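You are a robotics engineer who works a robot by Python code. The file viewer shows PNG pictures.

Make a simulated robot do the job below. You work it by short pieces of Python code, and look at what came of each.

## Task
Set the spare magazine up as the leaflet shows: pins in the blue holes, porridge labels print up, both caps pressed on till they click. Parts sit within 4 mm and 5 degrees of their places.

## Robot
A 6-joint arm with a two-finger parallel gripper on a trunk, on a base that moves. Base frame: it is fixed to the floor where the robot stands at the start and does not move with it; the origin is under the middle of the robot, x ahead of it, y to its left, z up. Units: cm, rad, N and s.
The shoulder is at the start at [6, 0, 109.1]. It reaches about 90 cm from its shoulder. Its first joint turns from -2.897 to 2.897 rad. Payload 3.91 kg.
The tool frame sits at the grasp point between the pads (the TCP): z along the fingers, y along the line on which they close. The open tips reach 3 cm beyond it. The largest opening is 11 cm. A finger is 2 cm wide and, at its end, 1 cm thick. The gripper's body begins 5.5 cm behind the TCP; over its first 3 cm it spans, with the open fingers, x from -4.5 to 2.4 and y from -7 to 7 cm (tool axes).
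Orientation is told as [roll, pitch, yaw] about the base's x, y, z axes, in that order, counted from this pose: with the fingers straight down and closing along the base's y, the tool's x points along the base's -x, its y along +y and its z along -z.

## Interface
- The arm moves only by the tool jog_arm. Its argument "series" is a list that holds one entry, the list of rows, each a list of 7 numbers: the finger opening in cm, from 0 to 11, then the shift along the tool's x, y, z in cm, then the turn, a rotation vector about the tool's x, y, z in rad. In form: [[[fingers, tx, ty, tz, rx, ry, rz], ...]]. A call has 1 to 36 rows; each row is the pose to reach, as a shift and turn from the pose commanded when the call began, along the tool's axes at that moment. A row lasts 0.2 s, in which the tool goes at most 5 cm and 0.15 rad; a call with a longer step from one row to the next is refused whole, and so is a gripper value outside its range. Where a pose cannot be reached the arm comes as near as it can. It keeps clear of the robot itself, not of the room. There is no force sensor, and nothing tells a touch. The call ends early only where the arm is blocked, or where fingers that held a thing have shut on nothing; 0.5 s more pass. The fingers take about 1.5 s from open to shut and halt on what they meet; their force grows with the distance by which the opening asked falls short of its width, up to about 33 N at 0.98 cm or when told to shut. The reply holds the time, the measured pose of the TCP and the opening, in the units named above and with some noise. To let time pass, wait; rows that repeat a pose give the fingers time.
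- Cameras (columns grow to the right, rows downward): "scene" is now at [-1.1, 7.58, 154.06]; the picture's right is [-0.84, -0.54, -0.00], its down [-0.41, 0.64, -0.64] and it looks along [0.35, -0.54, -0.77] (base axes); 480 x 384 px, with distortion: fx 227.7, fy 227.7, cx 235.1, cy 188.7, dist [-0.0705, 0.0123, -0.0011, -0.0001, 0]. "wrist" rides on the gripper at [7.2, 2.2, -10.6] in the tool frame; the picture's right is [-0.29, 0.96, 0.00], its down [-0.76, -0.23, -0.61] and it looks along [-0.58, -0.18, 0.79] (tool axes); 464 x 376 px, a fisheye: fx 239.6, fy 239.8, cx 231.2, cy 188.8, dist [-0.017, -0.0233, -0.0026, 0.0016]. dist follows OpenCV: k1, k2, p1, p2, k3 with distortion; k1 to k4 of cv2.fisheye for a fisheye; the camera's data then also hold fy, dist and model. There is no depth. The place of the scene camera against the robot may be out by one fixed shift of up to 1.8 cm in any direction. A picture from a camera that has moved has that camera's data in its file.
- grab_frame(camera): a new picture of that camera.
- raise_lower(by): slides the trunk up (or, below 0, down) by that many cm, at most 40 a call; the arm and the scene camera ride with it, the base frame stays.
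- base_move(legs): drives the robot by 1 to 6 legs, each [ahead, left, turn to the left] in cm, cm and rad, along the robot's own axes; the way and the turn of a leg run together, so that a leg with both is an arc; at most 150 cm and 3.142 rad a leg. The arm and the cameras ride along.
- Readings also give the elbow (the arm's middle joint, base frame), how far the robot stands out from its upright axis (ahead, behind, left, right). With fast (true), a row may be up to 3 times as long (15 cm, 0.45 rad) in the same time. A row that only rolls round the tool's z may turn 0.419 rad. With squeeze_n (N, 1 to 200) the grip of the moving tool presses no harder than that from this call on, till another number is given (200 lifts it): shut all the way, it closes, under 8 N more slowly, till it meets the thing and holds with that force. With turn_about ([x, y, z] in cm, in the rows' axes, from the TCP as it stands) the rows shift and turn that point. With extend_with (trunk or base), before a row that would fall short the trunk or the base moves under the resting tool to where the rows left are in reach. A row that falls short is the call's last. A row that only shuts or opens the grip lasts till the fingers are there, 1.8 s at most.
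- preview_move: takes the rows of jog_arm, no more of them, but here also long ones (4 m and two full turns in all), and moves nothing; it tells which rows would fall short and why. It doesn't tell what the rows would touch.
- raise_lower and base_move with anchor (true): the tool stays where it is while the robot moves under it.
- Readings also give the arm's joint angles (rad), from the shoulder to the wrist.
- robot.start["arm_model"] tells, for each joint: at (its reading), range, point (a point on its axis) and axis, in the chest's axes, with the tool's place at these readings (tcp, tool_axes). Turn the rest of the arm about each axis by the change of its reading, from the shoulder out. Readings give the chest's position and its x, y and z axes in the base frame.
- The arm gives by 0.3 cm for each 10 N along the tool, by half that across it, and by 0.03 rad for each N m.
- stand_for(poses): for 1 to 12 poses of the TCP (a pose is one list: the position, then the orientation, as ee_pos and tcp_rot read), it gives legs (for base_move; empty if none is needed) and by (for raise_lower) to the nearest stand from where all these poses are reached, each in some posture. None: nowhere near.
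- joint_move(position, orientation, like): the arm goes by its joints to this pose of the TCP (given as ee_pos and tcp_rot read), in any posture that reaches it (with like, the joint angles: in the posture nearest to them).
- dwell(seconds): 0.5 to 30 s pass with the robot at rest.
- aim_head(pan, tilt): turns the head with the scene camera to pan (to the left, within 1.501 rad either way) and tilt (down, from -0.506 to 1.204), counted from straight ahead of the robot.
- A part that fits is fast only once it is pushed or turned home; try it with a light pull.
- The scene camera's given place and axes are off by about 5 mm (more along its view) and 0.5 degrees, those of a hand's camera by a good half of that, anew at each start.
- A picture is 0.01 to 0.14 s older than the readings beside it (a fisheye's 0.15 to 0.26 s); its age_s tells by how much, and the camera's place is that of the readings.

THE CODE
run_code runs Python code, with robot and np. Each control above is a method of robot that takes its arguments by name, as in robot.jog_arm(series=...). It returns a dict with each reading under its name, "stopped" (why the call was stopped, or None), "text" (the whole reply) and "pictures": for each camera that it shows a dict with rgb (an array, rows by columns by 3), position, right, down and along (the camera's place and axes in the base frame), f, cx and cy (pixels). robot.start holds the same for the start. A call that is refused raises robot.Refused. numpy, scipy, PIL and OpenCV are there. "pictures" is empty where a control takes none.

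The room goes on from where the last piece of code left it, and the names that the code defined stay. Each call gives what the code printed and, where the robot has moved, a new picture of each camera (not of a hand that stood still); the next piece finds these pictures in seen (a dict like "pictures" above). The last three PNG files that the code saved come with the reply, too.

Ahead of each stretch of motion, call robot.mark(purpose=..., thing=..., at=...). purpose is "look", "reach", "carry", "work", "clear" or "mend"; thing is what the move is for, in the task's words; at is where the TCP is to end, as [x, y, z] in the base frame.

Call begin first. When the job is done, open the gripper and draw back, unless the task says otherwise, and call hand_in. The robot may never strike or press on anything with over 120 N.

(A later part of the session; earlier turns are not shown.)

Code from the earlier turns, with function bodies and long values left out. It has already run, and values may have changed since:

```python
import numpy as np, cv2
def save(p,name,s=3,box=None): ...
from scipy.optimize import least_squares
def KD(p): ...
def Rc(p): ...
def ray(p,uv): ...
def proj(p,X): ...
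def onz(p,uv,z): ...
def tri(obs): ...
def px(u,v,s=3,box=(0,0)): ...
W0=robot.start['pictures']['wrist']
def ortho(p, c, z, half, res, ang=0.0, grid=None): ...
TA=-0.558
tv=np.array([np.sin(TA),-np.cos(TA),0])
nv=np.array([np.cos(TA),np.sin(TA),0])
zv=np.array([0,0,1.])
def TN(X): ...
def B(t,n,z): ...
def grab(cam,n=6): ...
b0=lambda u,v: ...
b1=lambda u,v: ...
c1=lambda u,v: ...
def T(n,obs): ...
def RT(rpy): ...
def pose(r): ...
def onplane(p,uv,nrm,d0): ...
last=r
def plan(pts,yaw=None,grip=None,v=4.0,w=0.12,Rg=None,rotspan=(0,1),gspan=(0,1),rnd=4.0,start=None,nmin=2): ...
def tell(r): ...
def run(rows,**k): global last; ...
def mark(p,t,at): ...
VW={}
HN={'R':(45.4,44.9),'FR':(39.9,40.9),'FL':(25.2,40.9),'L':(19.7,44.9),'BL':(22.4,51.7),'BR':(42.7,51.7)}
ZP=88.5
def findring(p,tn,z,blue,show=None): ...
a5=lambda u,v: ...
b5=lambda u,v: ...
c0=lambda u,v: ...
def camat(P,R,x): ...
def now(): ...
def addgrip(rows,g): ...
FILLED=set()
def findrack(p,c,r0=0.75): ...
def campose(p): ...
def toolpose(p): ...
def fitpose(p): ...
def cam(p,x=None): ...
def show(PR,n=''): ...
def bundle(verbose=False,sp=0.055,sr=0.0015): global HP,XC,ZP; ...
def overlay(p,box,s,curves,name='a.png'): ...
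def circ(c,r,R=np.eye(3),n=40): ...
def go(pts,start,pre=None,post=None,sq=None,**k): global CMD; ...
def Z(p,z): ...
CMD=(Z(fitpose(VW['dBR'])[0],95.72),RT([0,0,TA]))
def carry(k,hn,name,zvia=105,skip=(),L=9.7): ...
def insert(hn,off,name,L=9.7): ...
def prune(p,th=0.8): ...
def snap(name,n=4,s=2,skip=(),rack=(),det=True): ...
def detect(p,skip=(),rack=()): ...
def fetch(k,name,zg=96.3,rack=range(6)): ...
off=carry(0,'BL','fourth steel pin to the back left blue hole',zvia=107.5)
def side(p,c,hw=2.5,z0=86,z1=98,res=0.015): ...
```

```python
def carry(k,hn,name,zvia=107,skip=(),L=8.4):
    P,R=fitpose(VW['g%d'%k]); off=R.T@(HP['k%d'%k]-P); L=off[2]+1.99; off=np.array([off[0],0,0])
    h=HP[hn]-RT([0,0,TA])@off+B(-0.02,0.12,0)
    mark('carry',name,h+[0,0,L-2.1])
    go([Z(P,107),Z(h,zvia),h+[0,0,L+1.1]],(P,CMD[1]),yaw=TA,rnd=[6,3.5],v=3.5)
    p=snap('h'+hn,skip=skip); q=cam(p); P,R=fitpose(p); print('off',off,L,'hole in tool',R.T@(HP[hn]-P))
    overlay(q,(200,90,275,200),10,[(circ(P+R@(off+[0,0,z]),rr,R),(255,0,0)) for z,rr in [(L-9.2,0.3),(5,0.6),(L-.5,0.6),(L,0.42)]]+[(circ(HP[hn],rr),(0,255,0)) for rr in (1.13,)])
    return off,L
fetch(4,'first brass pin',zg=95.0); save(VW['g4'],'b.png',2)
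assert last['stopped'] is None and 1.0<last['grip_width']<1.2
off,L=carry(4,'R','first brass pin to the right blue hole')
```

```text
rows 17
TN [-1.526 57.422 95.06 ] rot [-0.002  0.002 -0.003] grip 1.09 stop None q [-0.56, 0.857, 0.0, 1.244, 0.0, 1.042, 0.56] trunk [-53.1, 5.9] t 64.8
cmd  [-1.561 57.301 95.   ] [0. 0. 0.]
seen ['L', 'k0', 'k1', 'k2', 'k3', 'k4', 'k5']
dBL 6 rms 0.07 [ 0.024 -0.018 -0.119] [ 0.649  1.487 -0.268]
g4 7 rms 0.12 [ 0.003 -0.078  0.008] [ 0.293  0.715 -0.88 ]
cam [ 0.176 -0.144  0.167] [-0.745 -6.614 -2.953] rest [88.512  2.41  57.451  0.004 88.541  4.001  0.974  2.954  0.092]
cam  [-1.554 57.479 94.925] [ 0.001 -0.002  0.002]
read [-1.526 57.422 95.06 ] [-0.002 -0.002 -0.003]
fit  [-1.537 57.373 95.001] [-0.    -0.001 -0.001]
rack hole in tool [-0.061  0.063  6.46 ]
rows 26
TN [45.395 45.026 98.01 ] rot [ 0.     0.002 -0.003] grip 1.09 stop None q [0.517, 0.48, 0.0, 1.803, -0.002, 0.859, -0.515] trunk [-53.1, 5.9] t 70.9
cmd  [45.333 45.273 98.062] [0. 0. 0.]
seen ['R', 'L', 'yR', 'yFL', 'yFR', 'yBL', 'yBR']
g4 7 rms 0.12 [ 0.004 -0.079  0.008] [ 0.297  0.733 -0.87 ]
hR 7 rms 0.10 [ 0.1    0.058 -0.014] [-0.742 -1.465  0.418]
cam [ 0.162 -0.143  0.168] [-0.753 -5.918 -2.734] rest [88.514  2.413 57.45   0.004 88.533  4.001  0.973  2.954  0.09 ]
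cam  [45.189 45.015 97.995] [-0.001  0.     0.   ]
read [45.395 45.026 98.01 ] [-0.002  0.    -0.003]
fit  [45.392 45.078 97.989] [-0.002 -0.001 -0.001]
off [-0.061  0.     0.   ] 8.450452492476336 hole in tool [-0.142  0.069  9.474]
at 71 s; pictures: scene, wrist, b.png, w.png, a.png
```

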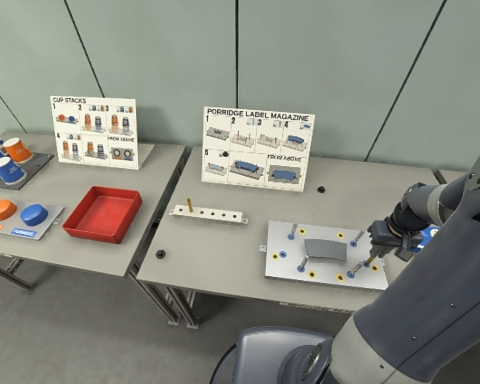

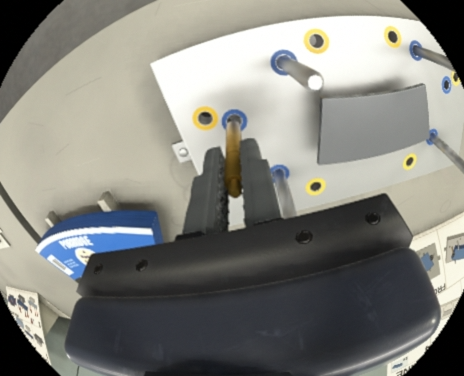

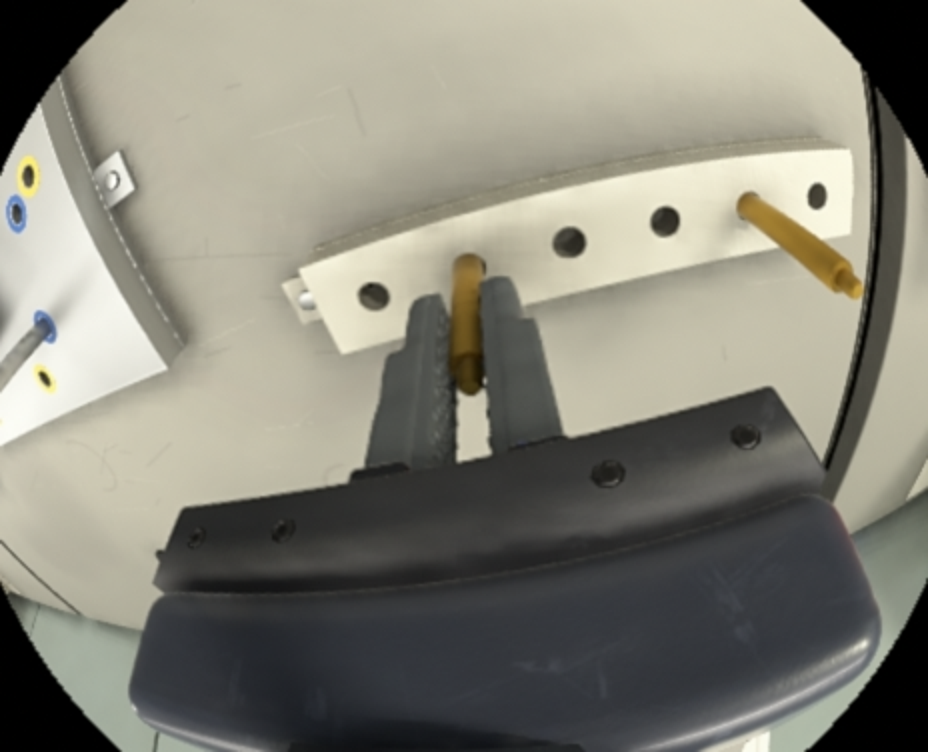

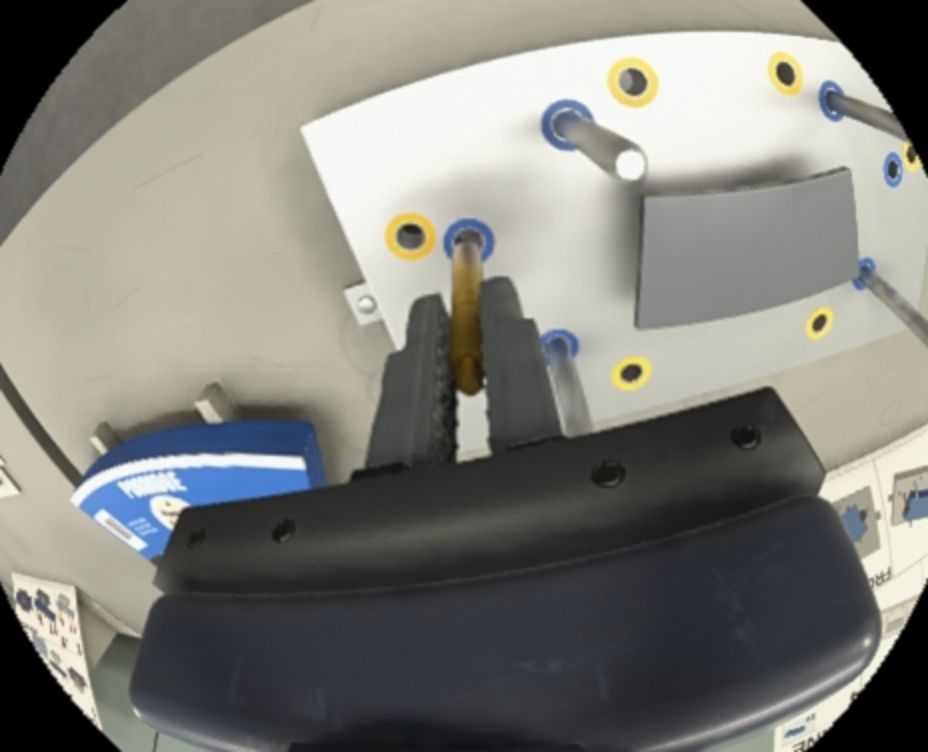

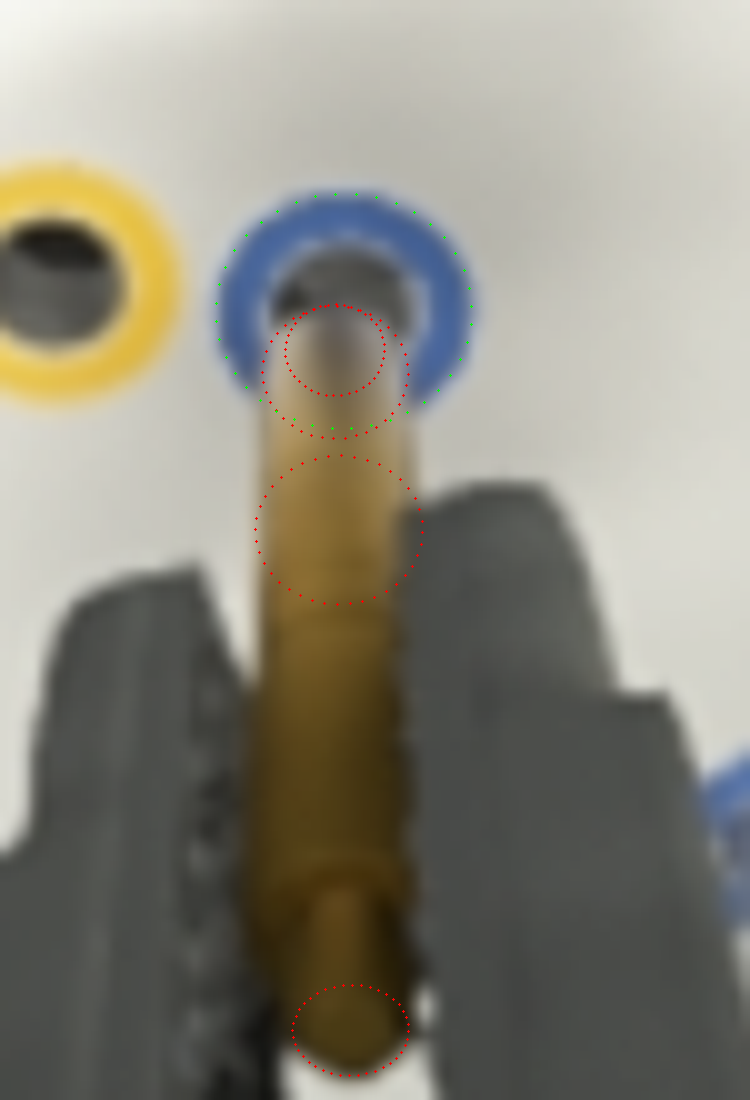

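```python
insert('R',off,'press the first brass pin home',L=L)
```

```text
corr [-0.068  0.078  0.   ] gap 1.0241515843647306
rows 8
TN [45.248 45.205 94.73 ] rot [-0.005  0.003 -0.002] grip 1.09 stop None q [0.511, 0.553, 0.0, 1.822, -0.009, 0.764, -0.504] trunk [-53.1, 5.9] t 72.7
cmd  [45.324 45.156 94.415] [0. 0. 0.]
seen ['R', 'yR', 'yFL', 'yFR', 'yBL', 'yBR']
hR 7 rms 0.09 [ 0.107  0.061 -0.022] [-0.593 -1.409  0.595]
dR 6 rms 0.19 [-0.033 -0.021  0.063] [-0.556 -0.473 -1.033]
cam [ 0.157 -0.144  0.163] [-0.797 -5.509 -2.758] rest [88.508  2.409 57.447  0.004 88.533  4.001  0.973  2.954  0.091]
cam  [45.342 45.192 94.659] [-0.002 -0.006  0.002]
read [45.248 45.205 94.73 ] [-0.003 -0.005 -0.002]
fit  [45.262 45.178 94.757] [-0.003 -0.006 -0.001]
hole in tool [-0.042 -0.042  6.25 ]
at 73 s; pictures: scene, wrist, w.png
```

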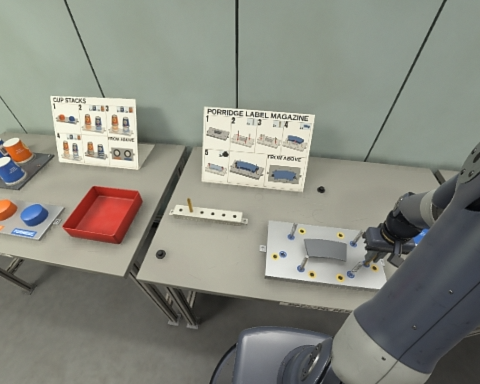

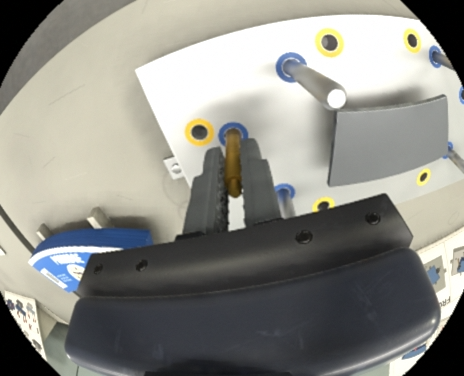

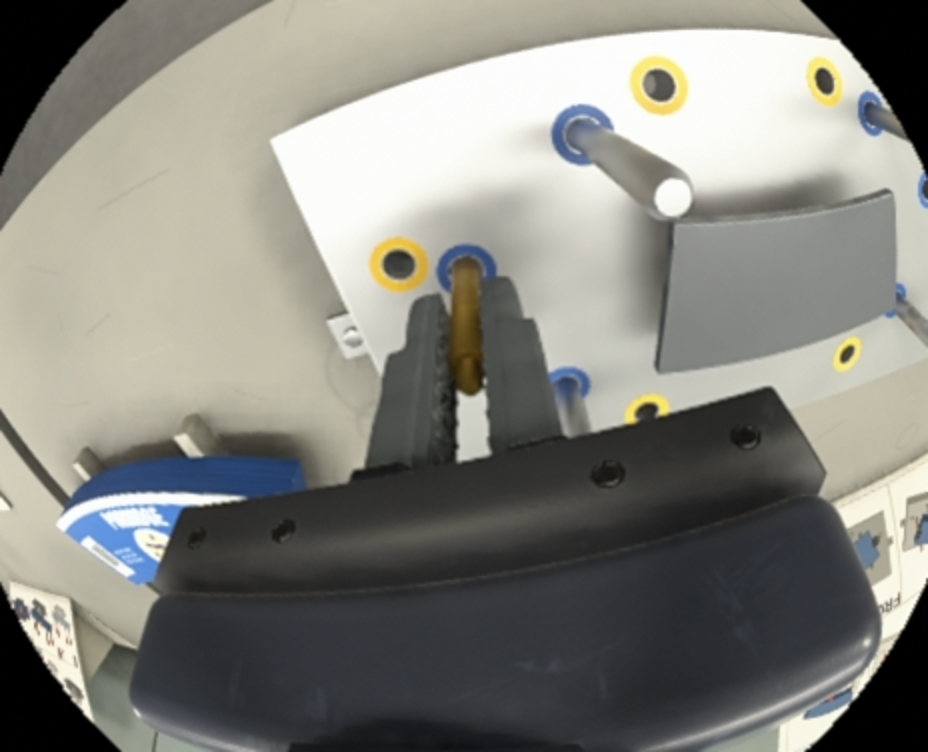

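```python
VW['dR']['obs'].pop('yBR',None)
fetch(1,'second brass pin',zg=95.0); save(VW['g1'],'b.png',2)
assert last['stopped'] is None and 1.0<last['grip_width']<1.2
off,L=carry(1,'L','second brass pin to the left blue hole',zvia=104)
```

```text
rows 32
TN [-13.704  57.518  95.18 ] rot [-0.002  0.003 -0.003] grip 1.1 stop None q [-0.728, 1.04, 0.0, 0.88, 0.003, 1.223, 0.73] trunk [-53.1, 5.9] t 81.0
cmd  [-13.565  57.263  95.   ] [0. 0. 0.]
seen ['k0', 'k1', 'k2', 'k3', 'k4', 'k5']
dR 5 rms 0.12 [-0.034 -0.013  0.045] [-1.512 -0.237 -0.95 ]
g1 6 rms 0.30 [-0.002  0.084 -0.054] [ 0.367  0.583 -0.95 ]
cam [ 0.155 -0.148  0.159] [-1.001 -5.182 -2.949] rest [88.517  2.408 57.431  0.005 88.548  4.001  0.973  2.955  0.091]
dropped ['k1']
dR 5 rms 0.12 [-0.034 -0.013  0.044] [-1.51  -0.241 -0.95 ]
g1 5 rms 0.07 [ 0.009  0.078 -0.067] [ 0.35   0.497 -0.335]
cam [ 0.155 -0.149  0.158] [-1.035 -5.161 -2.983] rest [88.517  2.407 57.43   0.004 88.55   4.001  0.973  2.955  0.092]
cam  [-13.679  57.418  95.171] [-0.003 -0.001 -0.001]
read [-13.704  57.518  95.18 ] [-0.003 -0.002 -0.003]
fit  [-13.683  57.546  95.109] [-0.003 -0.001 -0.002]
rack hole in tool [ 0.169 -0.081  6.559]
rows 19
TN [19.618 45.134 98.08 ] rot [-0.002  0.003 -0.003] grip 1.1 stop None q [-0.211, 0.389, 0.0, 1.936, 0.002, 0.819, 0.213] trunk [-53.1, 5.9] t 85.2
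cmd  [19.566 45.345 98.166] [0. 0. 0.]
seen ['L', 'yL', 'yFL', 'yFR']
g1 5 rms 0.08 [ 0.006  0.076 -0.073] [ 0.346  0.565 -0.368]
hL 4 rms 0.07 [0.022 0.031 0.16 ] [-0.097 -0.777  0.002]
cam [ 0.151 -0.146  0.161] [-0.842 -5.009 -2.971] rest [88.504  2.404 57.429  0.004 88.543  4.001  0.973  2.954  0.091]
cam  [19.575 45.075 98.023] [-0.001 -0.    -0.   ]
read [19.618 45.134 98.08 ] [-0.003 -0.002 -0.003]
fit  [19.619 45.135 98.212] [-0.002 -0.002 -0.002]
off [0.169 0.    0.   ] 8.548737870797996 hole in tool [0.061 0.048 9.708]
at 85 s; pictures: scene, wrist, b.png, w.png, a.png
```

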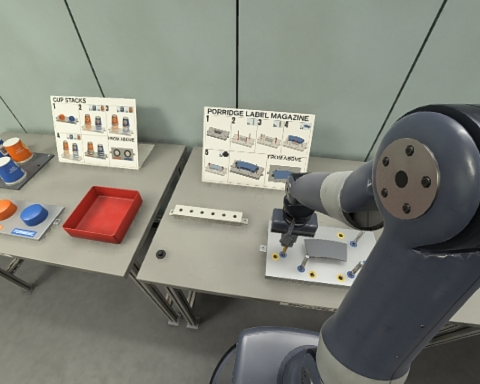

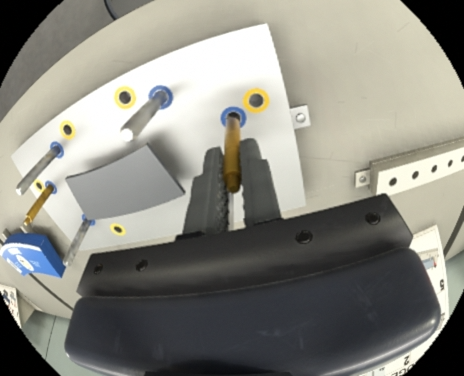

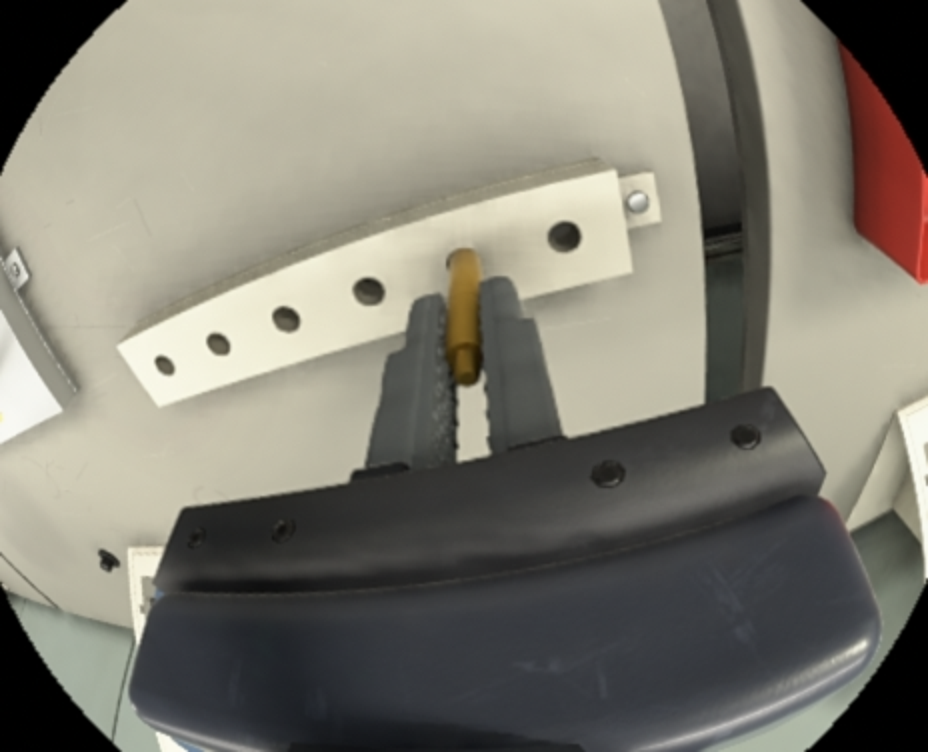

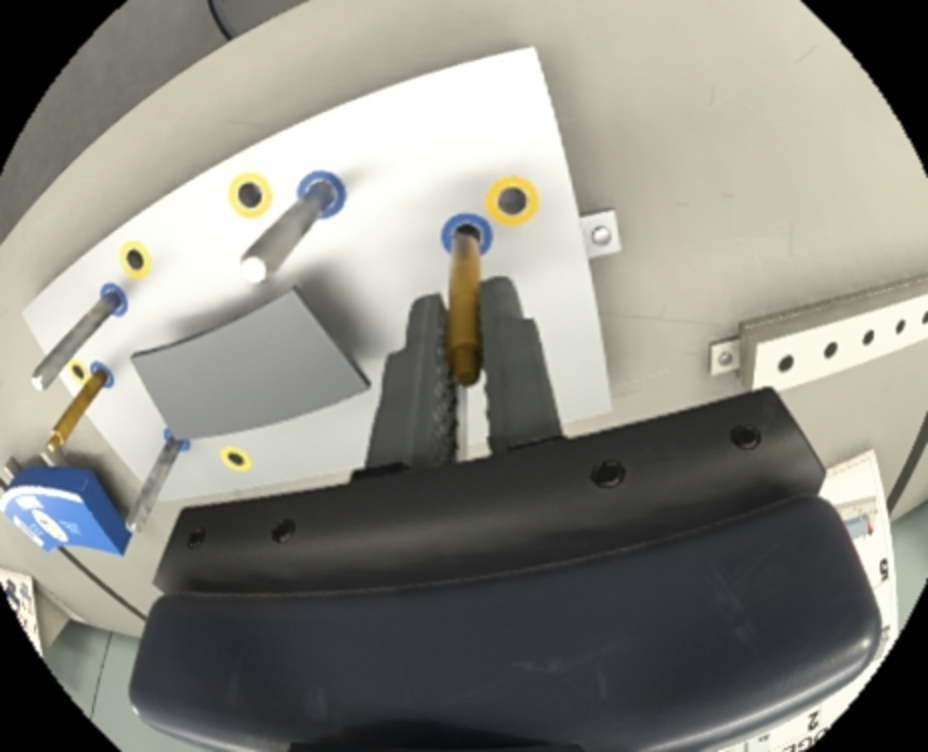

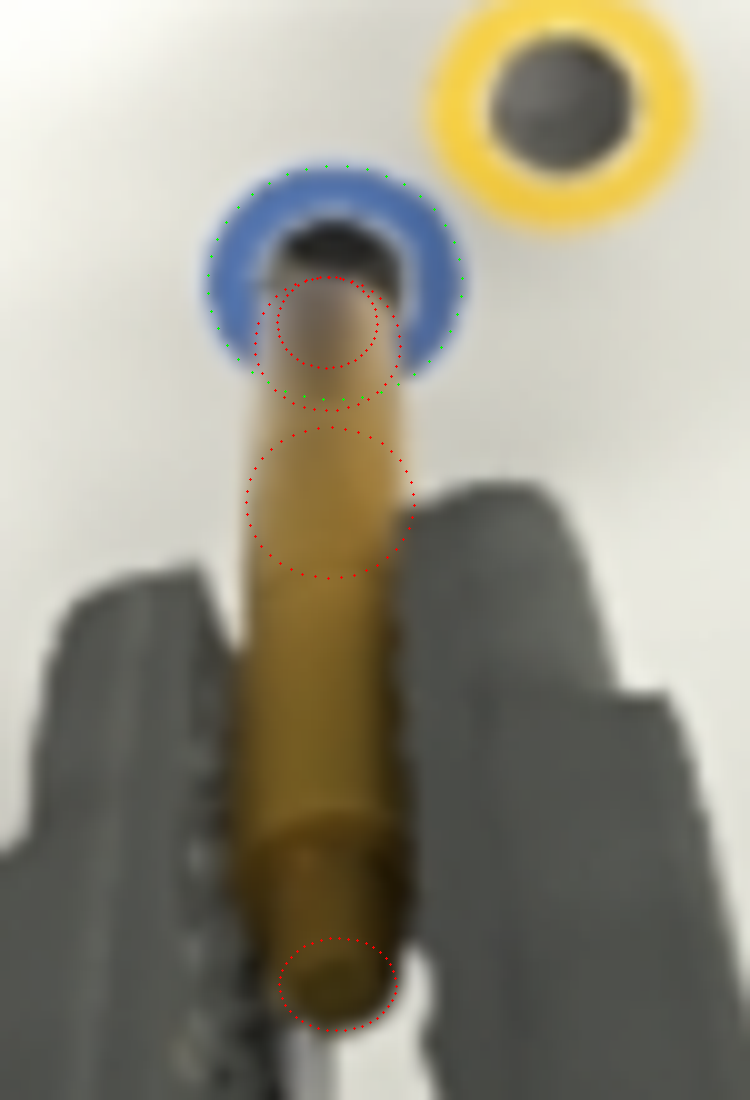

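```python
insert('L',off+[0.02,0,0],'press the second brass pin home',L=L)
save(VW['hBR'],'a.png',9,(5,140,145,260))
save(W0,'b.png',12,(0,130,95,210))
```

```text
corr [-0.046  0.126  0.   ] gap 1.1597842997581154
rows 9
TN [19.703 45.187 94.94 ] rot [ 0.     0.004 -0.003] grip 1.1 stop None q [-0.211, 0.478, 0.0, 1.951, 0.005, 0.716, 0.209] trunk [-53.1, 5.9] t 87.1
cmd  [19.573 45.261 94.502] [0. 0. 0.]
seen ['L', 'yL', 'yFL', 'yFR']
hL 4 rms 0.07 [0.029 0.027 0.159] [-0.125 -0.781 -0.012]
dL 4 rms 0.06 [-0.077  0.075  0.001] [ 0.225 -0.086  0.243]
cam [ 0.151 -0.145  0.159] [-0.762 -4.981 -3.027] rest [88.507  2.407 57.425  0.004 88.544  4.001  0.973  2.955  0.091]
cam  [19.572 45.18  94.79 ] [-0.003  0.001  0.   ]
read [19.703 45.187 94.94 ] [-0.004  0.    -0.003]
fit  [19.56  45.259 94.866] [-0.003  0.    -0.001]
hole in tool [ 0.192 -0.039  6.36 ]
at 87 s; pictures: scene, wrist, w.png, a.png, b.png
```

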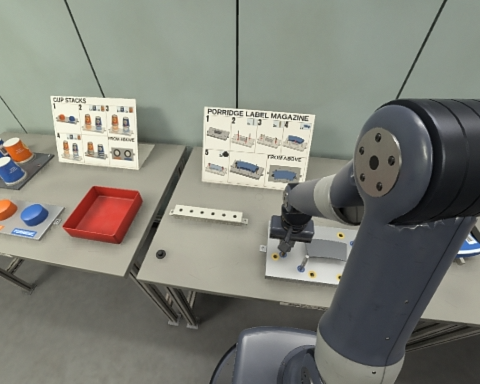

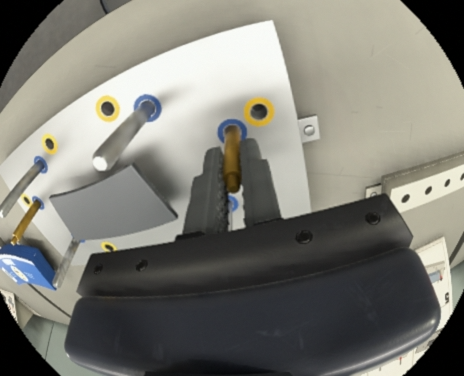

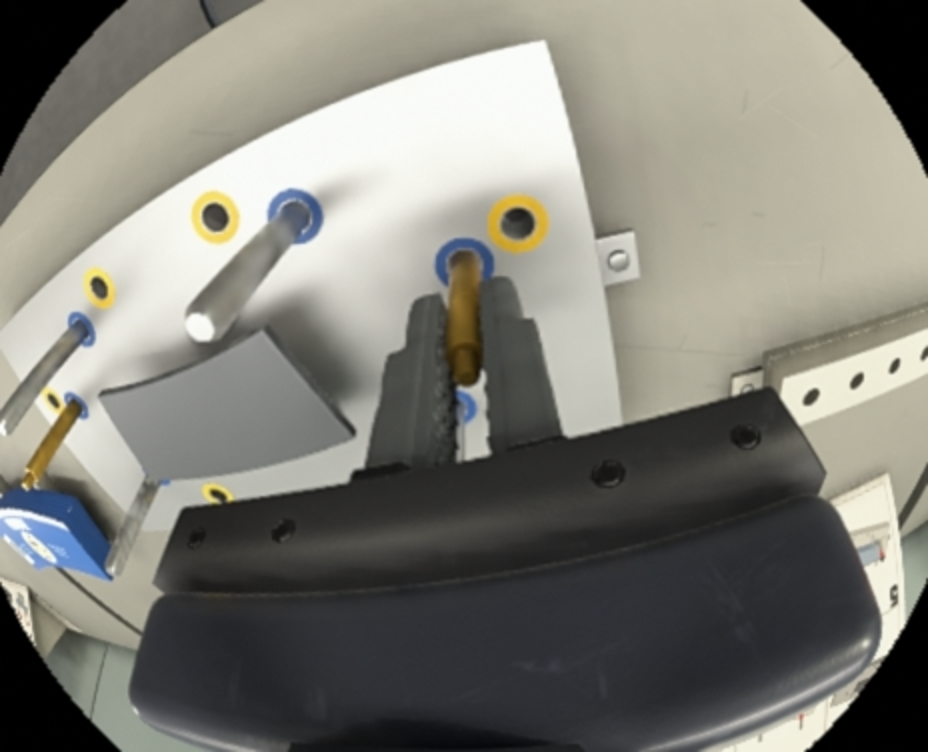

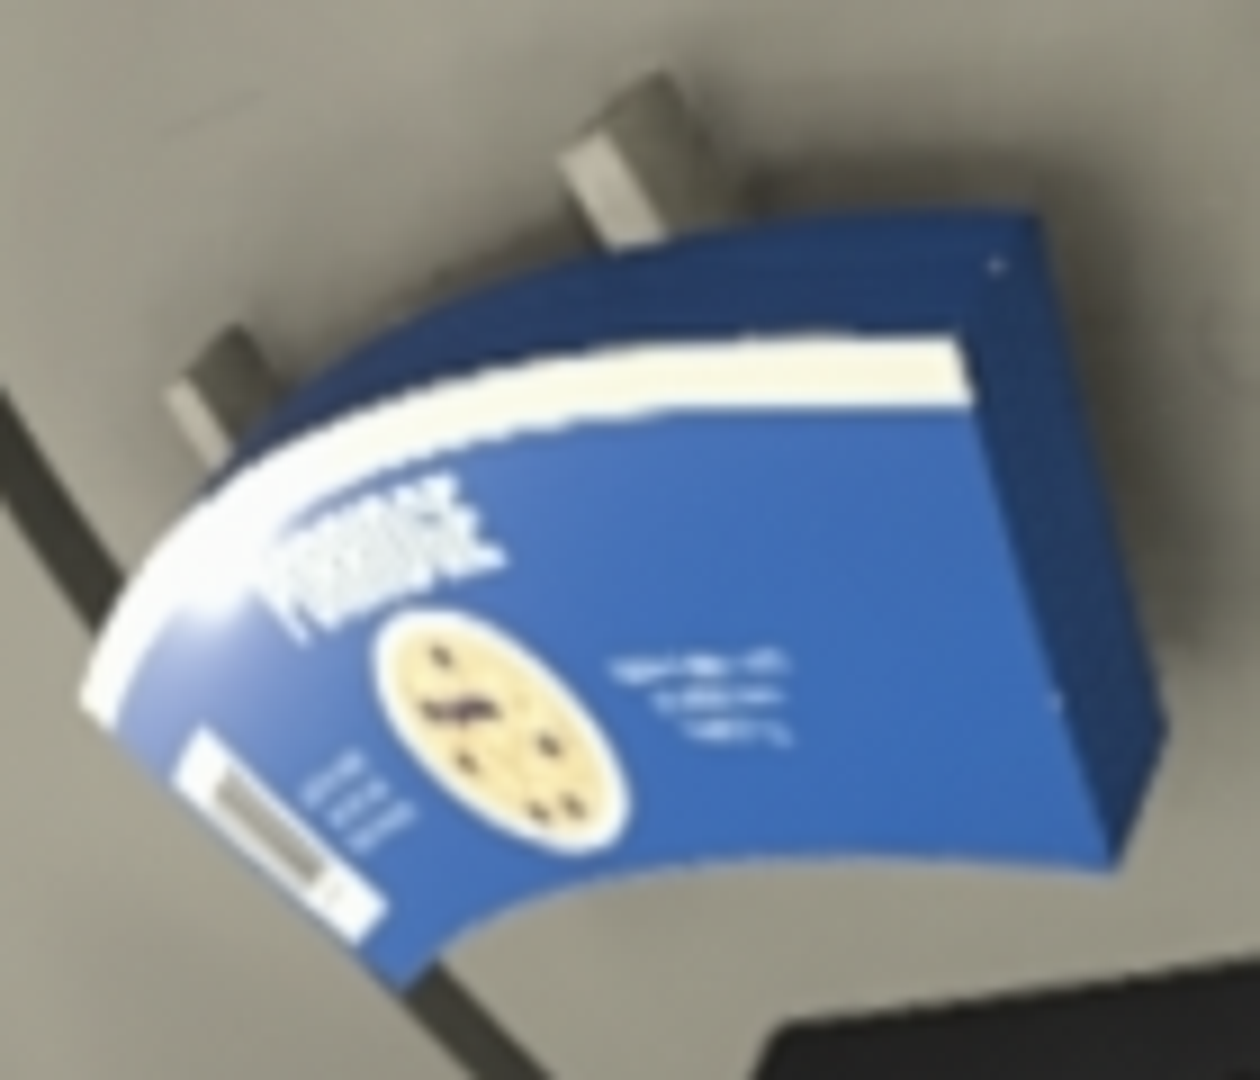

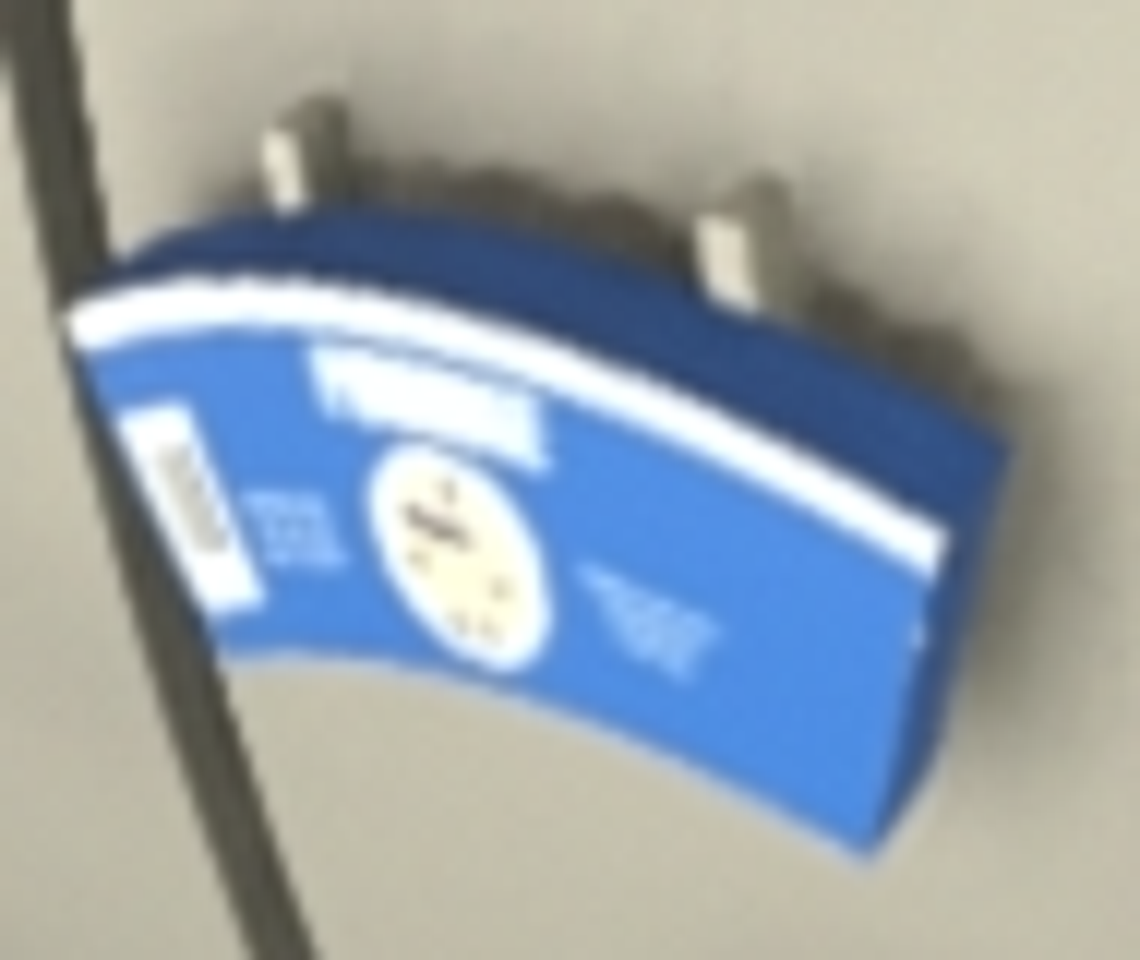

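```python
aa=lambda u,v: px(u,v,9,(5,140)); bb=lambda u,v: px(u,v,12,(0,130)); A=cam(VW['hBR']); Bq=cam(W0)
SC={}
for n,a,b in [('oL',(958,337),(950,529)),('iL',(1116,877),(872,864)),('iR',(402,995),(224,668)),('oR',(76,697),(62,312)),('oLb',(1040,207),(1018,440)),('rail',(556,160),(694,218)),('railfoot',(664,66),(786,174))]: SC[n]=T(n,[(A,aa(*a)),(Bq,bb(*b))])
for n,a,b in [('padFR',(808,62),(111,228)),('padFL',(1163,40),(296,119)),('padBL',(1217,215),(371,235)),('padBR',(826,276),(148,327))]: SC[n]=T(n,[(A,px(*a)),(cam(VW['hBL']),px(*b,2))])
for k in ['L','FL','FR','R','BR','BL']: print(k,TN(HP[k]))
zt=np.mean([SC[k][2] for k in ['oL','iL','iR','oR']])
im,inv=ortho(A,B(68,55,0),zt,(16,8),0.025,TA); im2,_=ortho(Bq,B(68,55,0),zt,(16,8),0.025,TA)
save(np.vstack([im,im2]),'a.png',1)
```

```text
oL [57.53  53.452 90.619] [array([ 0.4, -0.6]), array([-0.3,  0.2])]
iL [60.773 62.371 90.988] [array([ 0.1, -0.4]), array([-0.1,  0.2])]
iR [81.797 62.61  91.018] [array([ 0., -0.]), array([-0.,  0.])]
oR [85.117 53.368 91.01 ] [array([ 0. , -0.1]), array([-0. ,  0.1])]
oLb [57.55  53.41  87.706] [array([ 0.4, -0.4]), array([-0.2,  0.1])]
rail [65.19  49.853 87.727] [array([ 0., -0.]), array([-0.,  0.])]
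railfoot [64.103 49.816 85.724] [array([-0.,  0.]), array([ 0., -0.])]
padFR [38.002 44.015 91.397] [array([0.1, 0.4]), array([-0.1, -0.3])]
padFL [26.809 43.936 91.324] [array([0.1, 0.6]), array([-0.3, -0.7])]
padBL [25.722 49.691 91.437] [array([-0. , -0.2]), array([0.1, 0.2])]
padBR [39.046 49.776 91.519] [array([-0.2, -0.7]), array([0.2, 0.5])]
L [19.597 45.047 88.507]
FL [25.082 41.029 88.507]
FR [39.883 41.114 88.507]
R [45.344 45.191 88.507]
BR [42.649 51.873 88.507]
BL [22.217 51.771 88.507]
at 87 s; pictures: a.png
```

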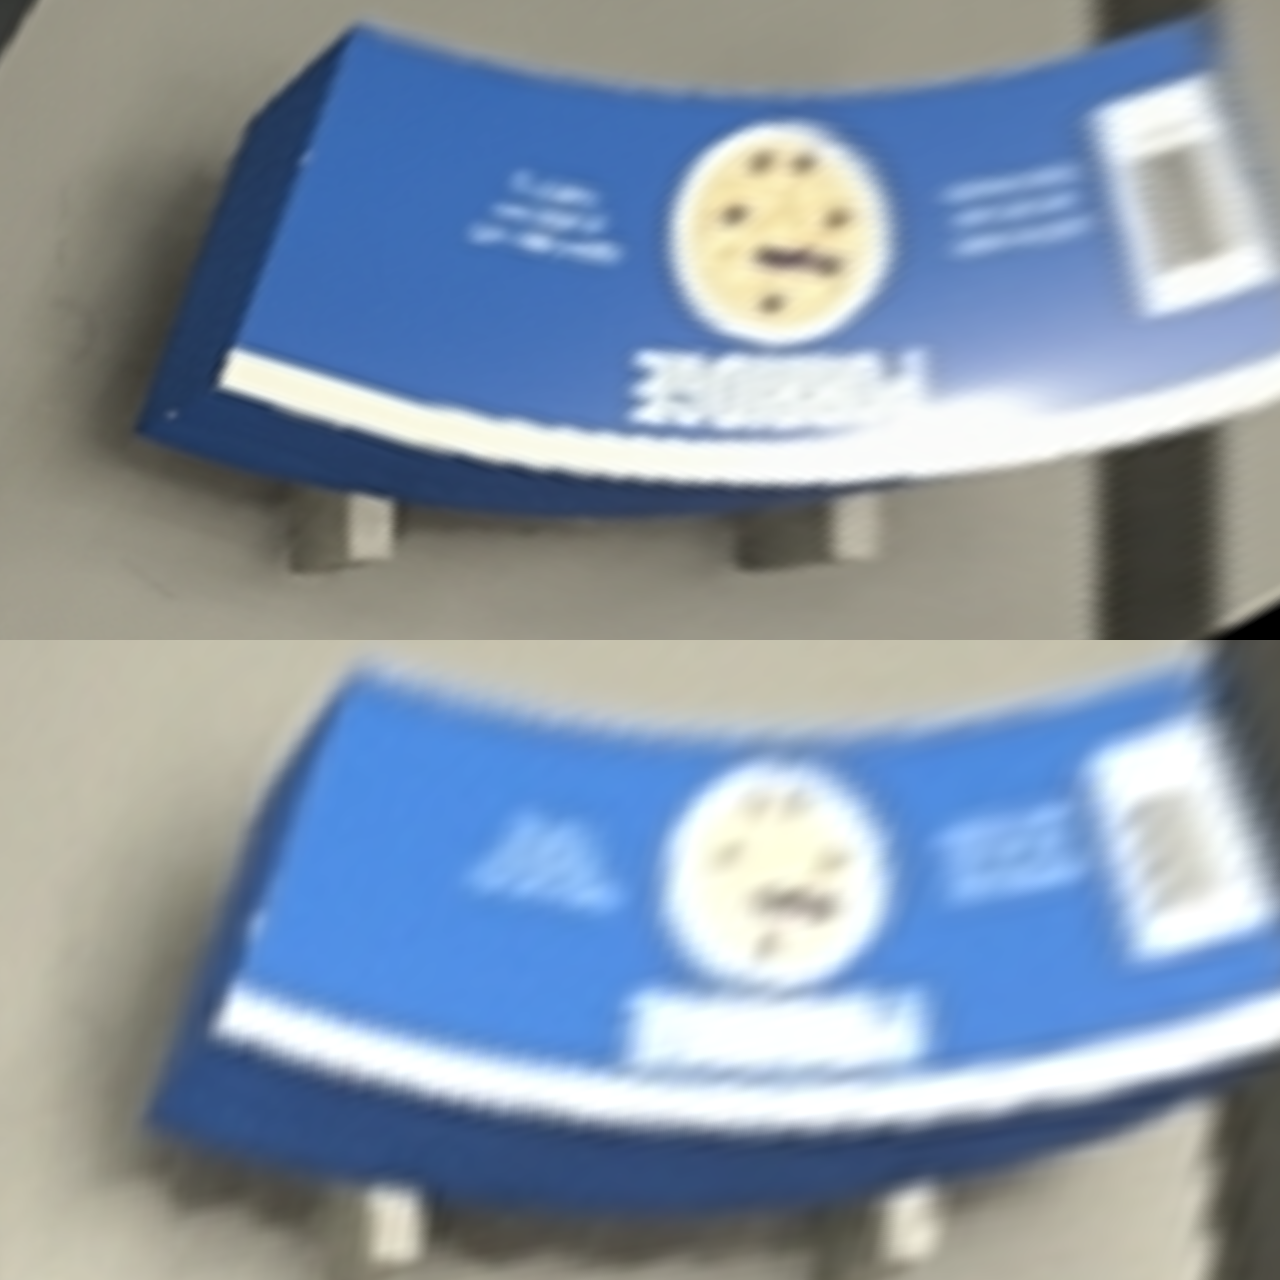

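```python
g=B(71.4,55.75,90.2); mark('reach','porridge label stack',g)
go([Z(CMD[0],104),Z(g,104),Z(g,98)],CMD,pre=2.8,grip=11.0,gspan=(0.15,0.8),rotspan=(0.12,0.9),yaw=TA-np.pi/2,rnd=[3.3,4.5],v=3.8,w=0.125)
p=snap('hS',det=False,s=3)
im,invS=ortho(cam(p),g,90.85,(16,10),0.025,TA); save(im,'a.png',1)
```

```text
rows 24
TN [71.255 55.721 97.76 ] rot [-0.003  0.001 -1.573] grip 10.96 stop None q [0.799, 1.063, 0.0, 0.752, 0.0, 1.33, 0.773] trunk [-53.1, 5.9] t 93.3
cmd  [71.4  55.75 98.  ] [ 0.     0.    -1.571]
cam  [71.386 55.587 97.775] [-0.004 -0.004 -1.572]
read [71.255 55.721 97.76 ] [-0.003 -0.002 -1.573]
fit  [71.32  55.654 97.768] [-0.003 -0.003 -1.573]
at 93 s; pictures: scene, wrist, w.png, a.png
```

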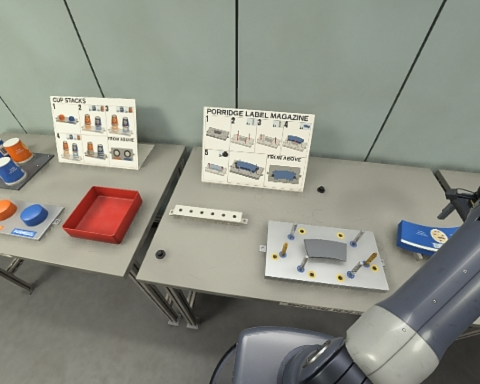

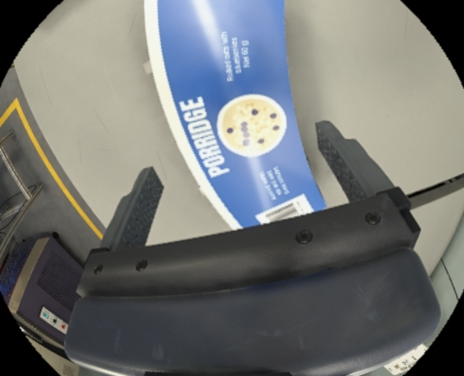

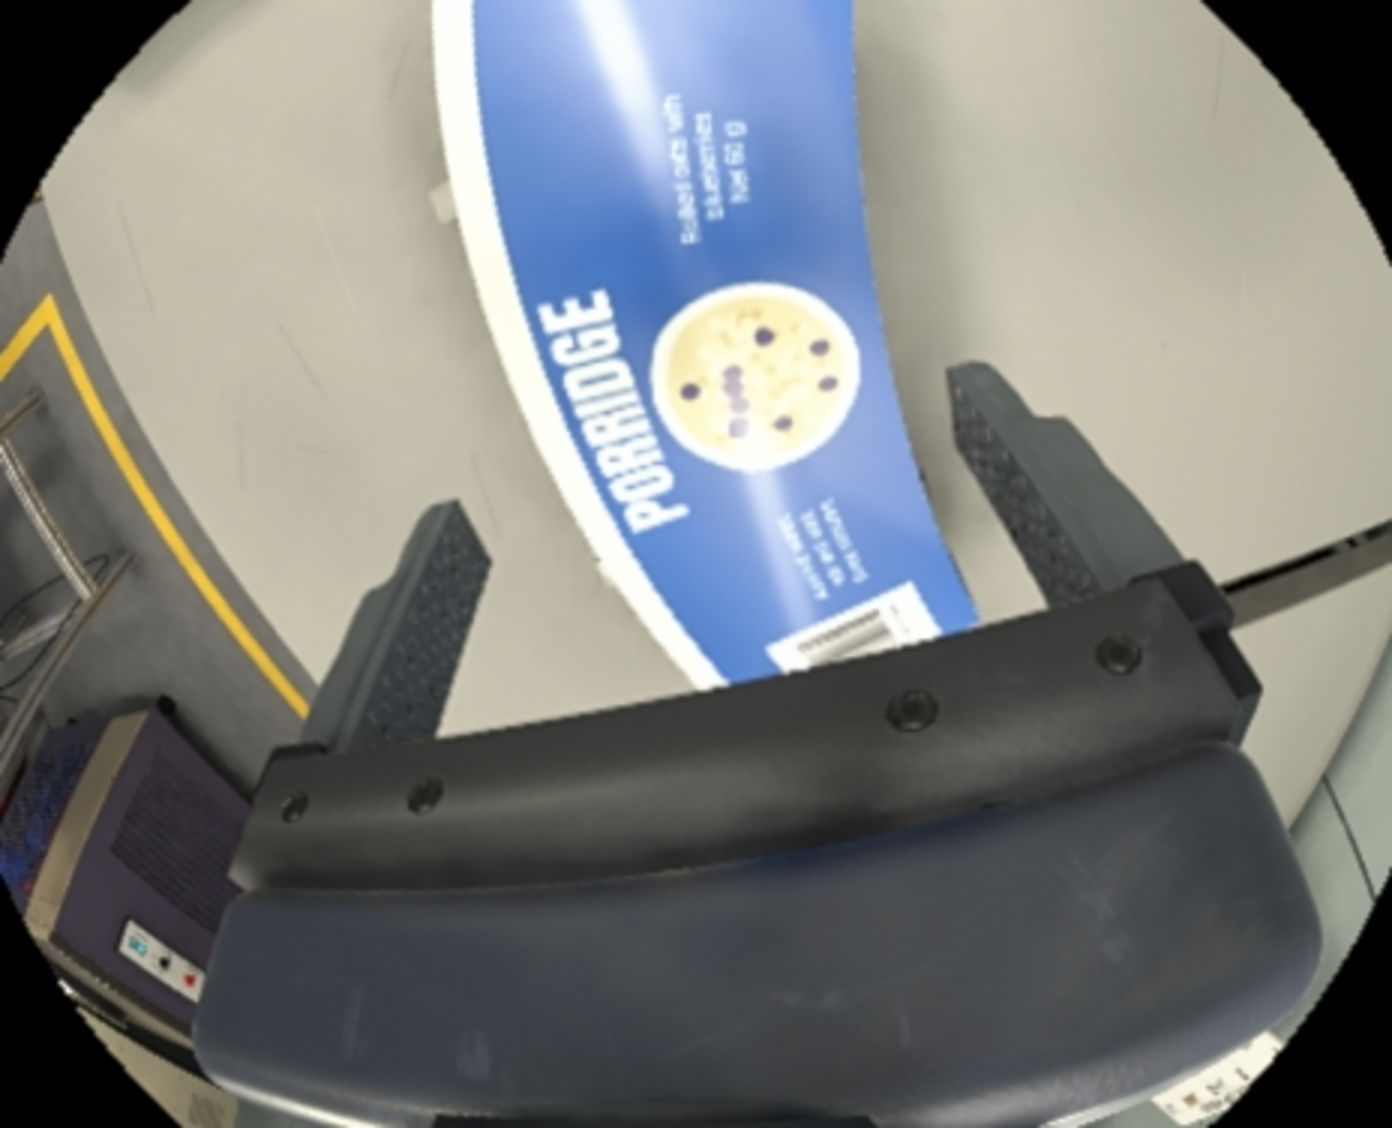

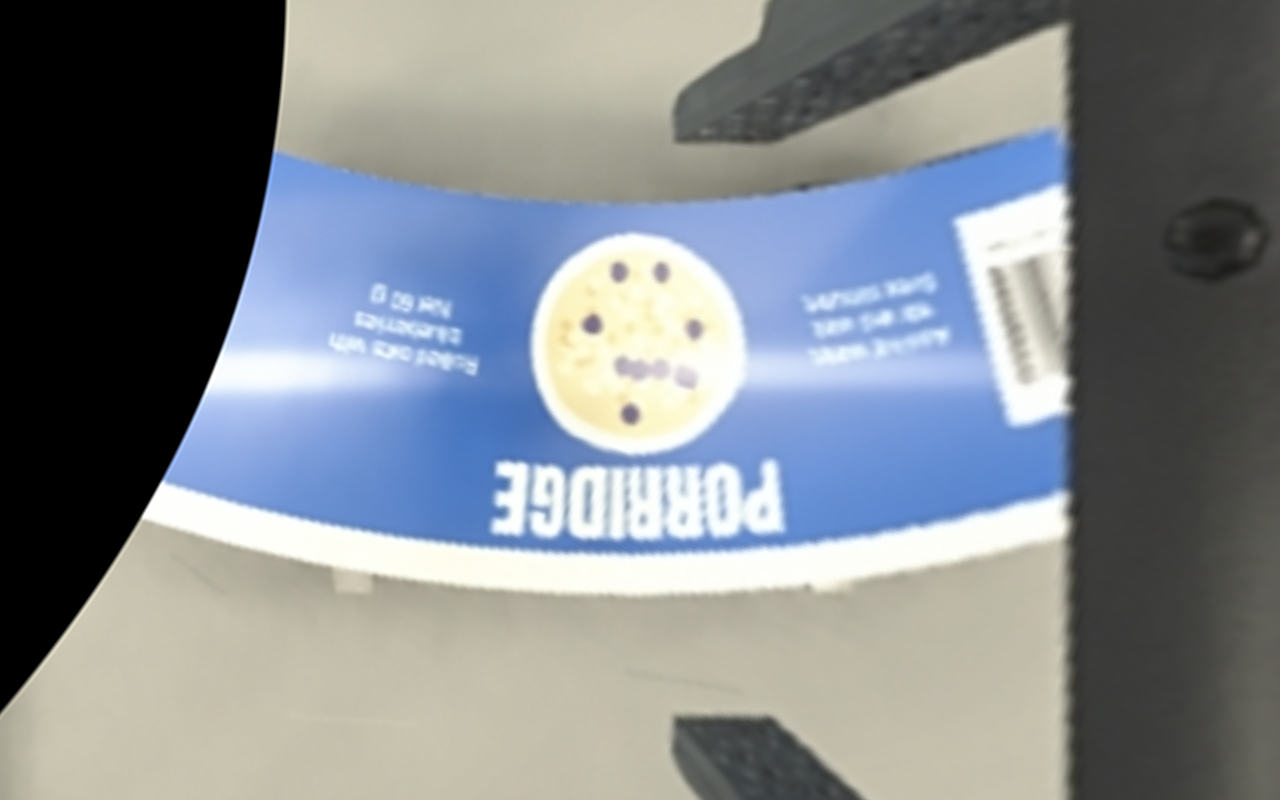

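```python
q=cam(VW['hS'])
_,invA=ortho(A,B(68,55,0),zt,(16,8),0.025,TA)
for a,b in [((770,302),(630,413)),((734,213),(592,324)),((838,218),(694,328)),((762,160),(619,271)),((802,161),(661,271))]:
    T('berry',[(A,proj(A,invA(*a))),(q,proj(q,invS(*b)))])
def edges(q,P0,dirs,chan,sign,half=0.5):
    s=np.arange(-half,half+1e-6,0.01); X=P0[:,None]+dirs[:,None]*s[None,:,None]; uv=proj(q,X).astype(np.float32)
    f=q['rgb'].astype(np.float32)@np.array(chan,np.float32)
    pr=cv2.remap(f,uv[...,0],uv[...,1],cv2.INTER_CUBIC); pr=cv2.GaussianBlur(pr,(11,1),2)
    g=sign*np.gradient(pr,axis=1); g=np.clip(g-0.5*g.max(1,keepdims=True),0,None)+1e-9
    return P0+dirs*((g*s).sum(1)/g.sum(1))[:,None]
def fitc(X,c0,r0):
    r=least_squares(lambda x:np.linalg.norm(X[:,:2]-x[:2],axis=1)-x[2],[c0[0],c0[1],r0],loss='soft_l1',f_scale=0.02); return np.r_[r.x[:2],X[0,2]],r.x[2],np.median(abs(r.fun))
zs=90.85; C=B(71.35,92,zs); a=np.linspace(-0.26,0.26,60); d=np.outer(np.sin(a),tv)-np.outer(np.cos(a),nv)
Xi=edges(q,C+d*31.35,d,[-1,0,1],1); Xo=edges(q,C+d*41.1,d,[1,1,1],-1)
for X,r0 in [(Xi,31),(Xo,41)]: c,r_,e=fitc(X,C,r0); print(TN(c),r_,e,TN(c)[1]-r_)
a=np.linspace(0,6.28,40); d=np.outer(np.sin(a),tv)-np.outer(np.cos(a),nv); cb=invS(638,343)
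c,r_,e=fitc(edges(q,cb+2.7*d,d,[1,0,0],-1,0.3),cb,2.7); print('bowl',TN(c),r_,e)
```

```text
berry [71.11  55.422 90.983] [array([0.1, 0. ]), array([-0.2,  0.2])]
berry [70.158 57.623 91.018] [array([0.2, 0.1]), array([-0.3,  0.3])]
berry [72.695 57.504 91.031] [array([0.3, 0.1]), array([-0.5,  0.5])]
berry [70.821 58.93  91.039] [array([0.2, 0.1]), array([-0.3,  0.3])]
berry [71.879 58.934 90.998] [array([0.2, 0.1]), array([-0.3,  0.3])]
[71.039 90.299 90.85 ] 29.631650238504925 0.006219656409079732 60.66719269467112
[71.173 91.026 90.85 ] 40.12809595758332 0.009471059173002061 50.89830676646336
bowl [71.318 57.127 90.85 ] 2.715133116461919 0.028315462369204347
at 93 s; pictures: none, as the robot has not moved
```

```python
P,R=fitpose(VW['hS']); g=B(71.29,55.79,90.2)
go([Z(g,95.5),g],(P,CMD[1]),yaw=TA-np.pi/2+0.005,rotspan=(0,0.4),post=0,v=1.8,rnd=1.5)
p=snap('gS',det=False,s=3)
im,invG=ortho(cam(p),g,90.9,(16,10),0.025,TA); save(im,'a.png',1)
```

```text
rows 7
TN [71.258 55.829 90.18 ] rot [-0.003  0.003 -1.565] grip 9.74 stop None q [0.798, 1.164, 0.0, 0.791, 0.0, 1.19, 0.768] trunk [-53.1, 5.9] t 95.9
cmd  [71.29 55.79 90.2 ] [ 0.     0.    -1.566]
cam  [71.473 55.793 90.164] [-0.004 -0.004 -1.563]
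read [71.258 55.829 90.18 ] [-0.005 -0.    -1.565]
fit  [71.365 55.811 90.172] [-0.004 -0.002 -1.564]
at 96 s; pictures: scene, wrist, w.png, a.png
```

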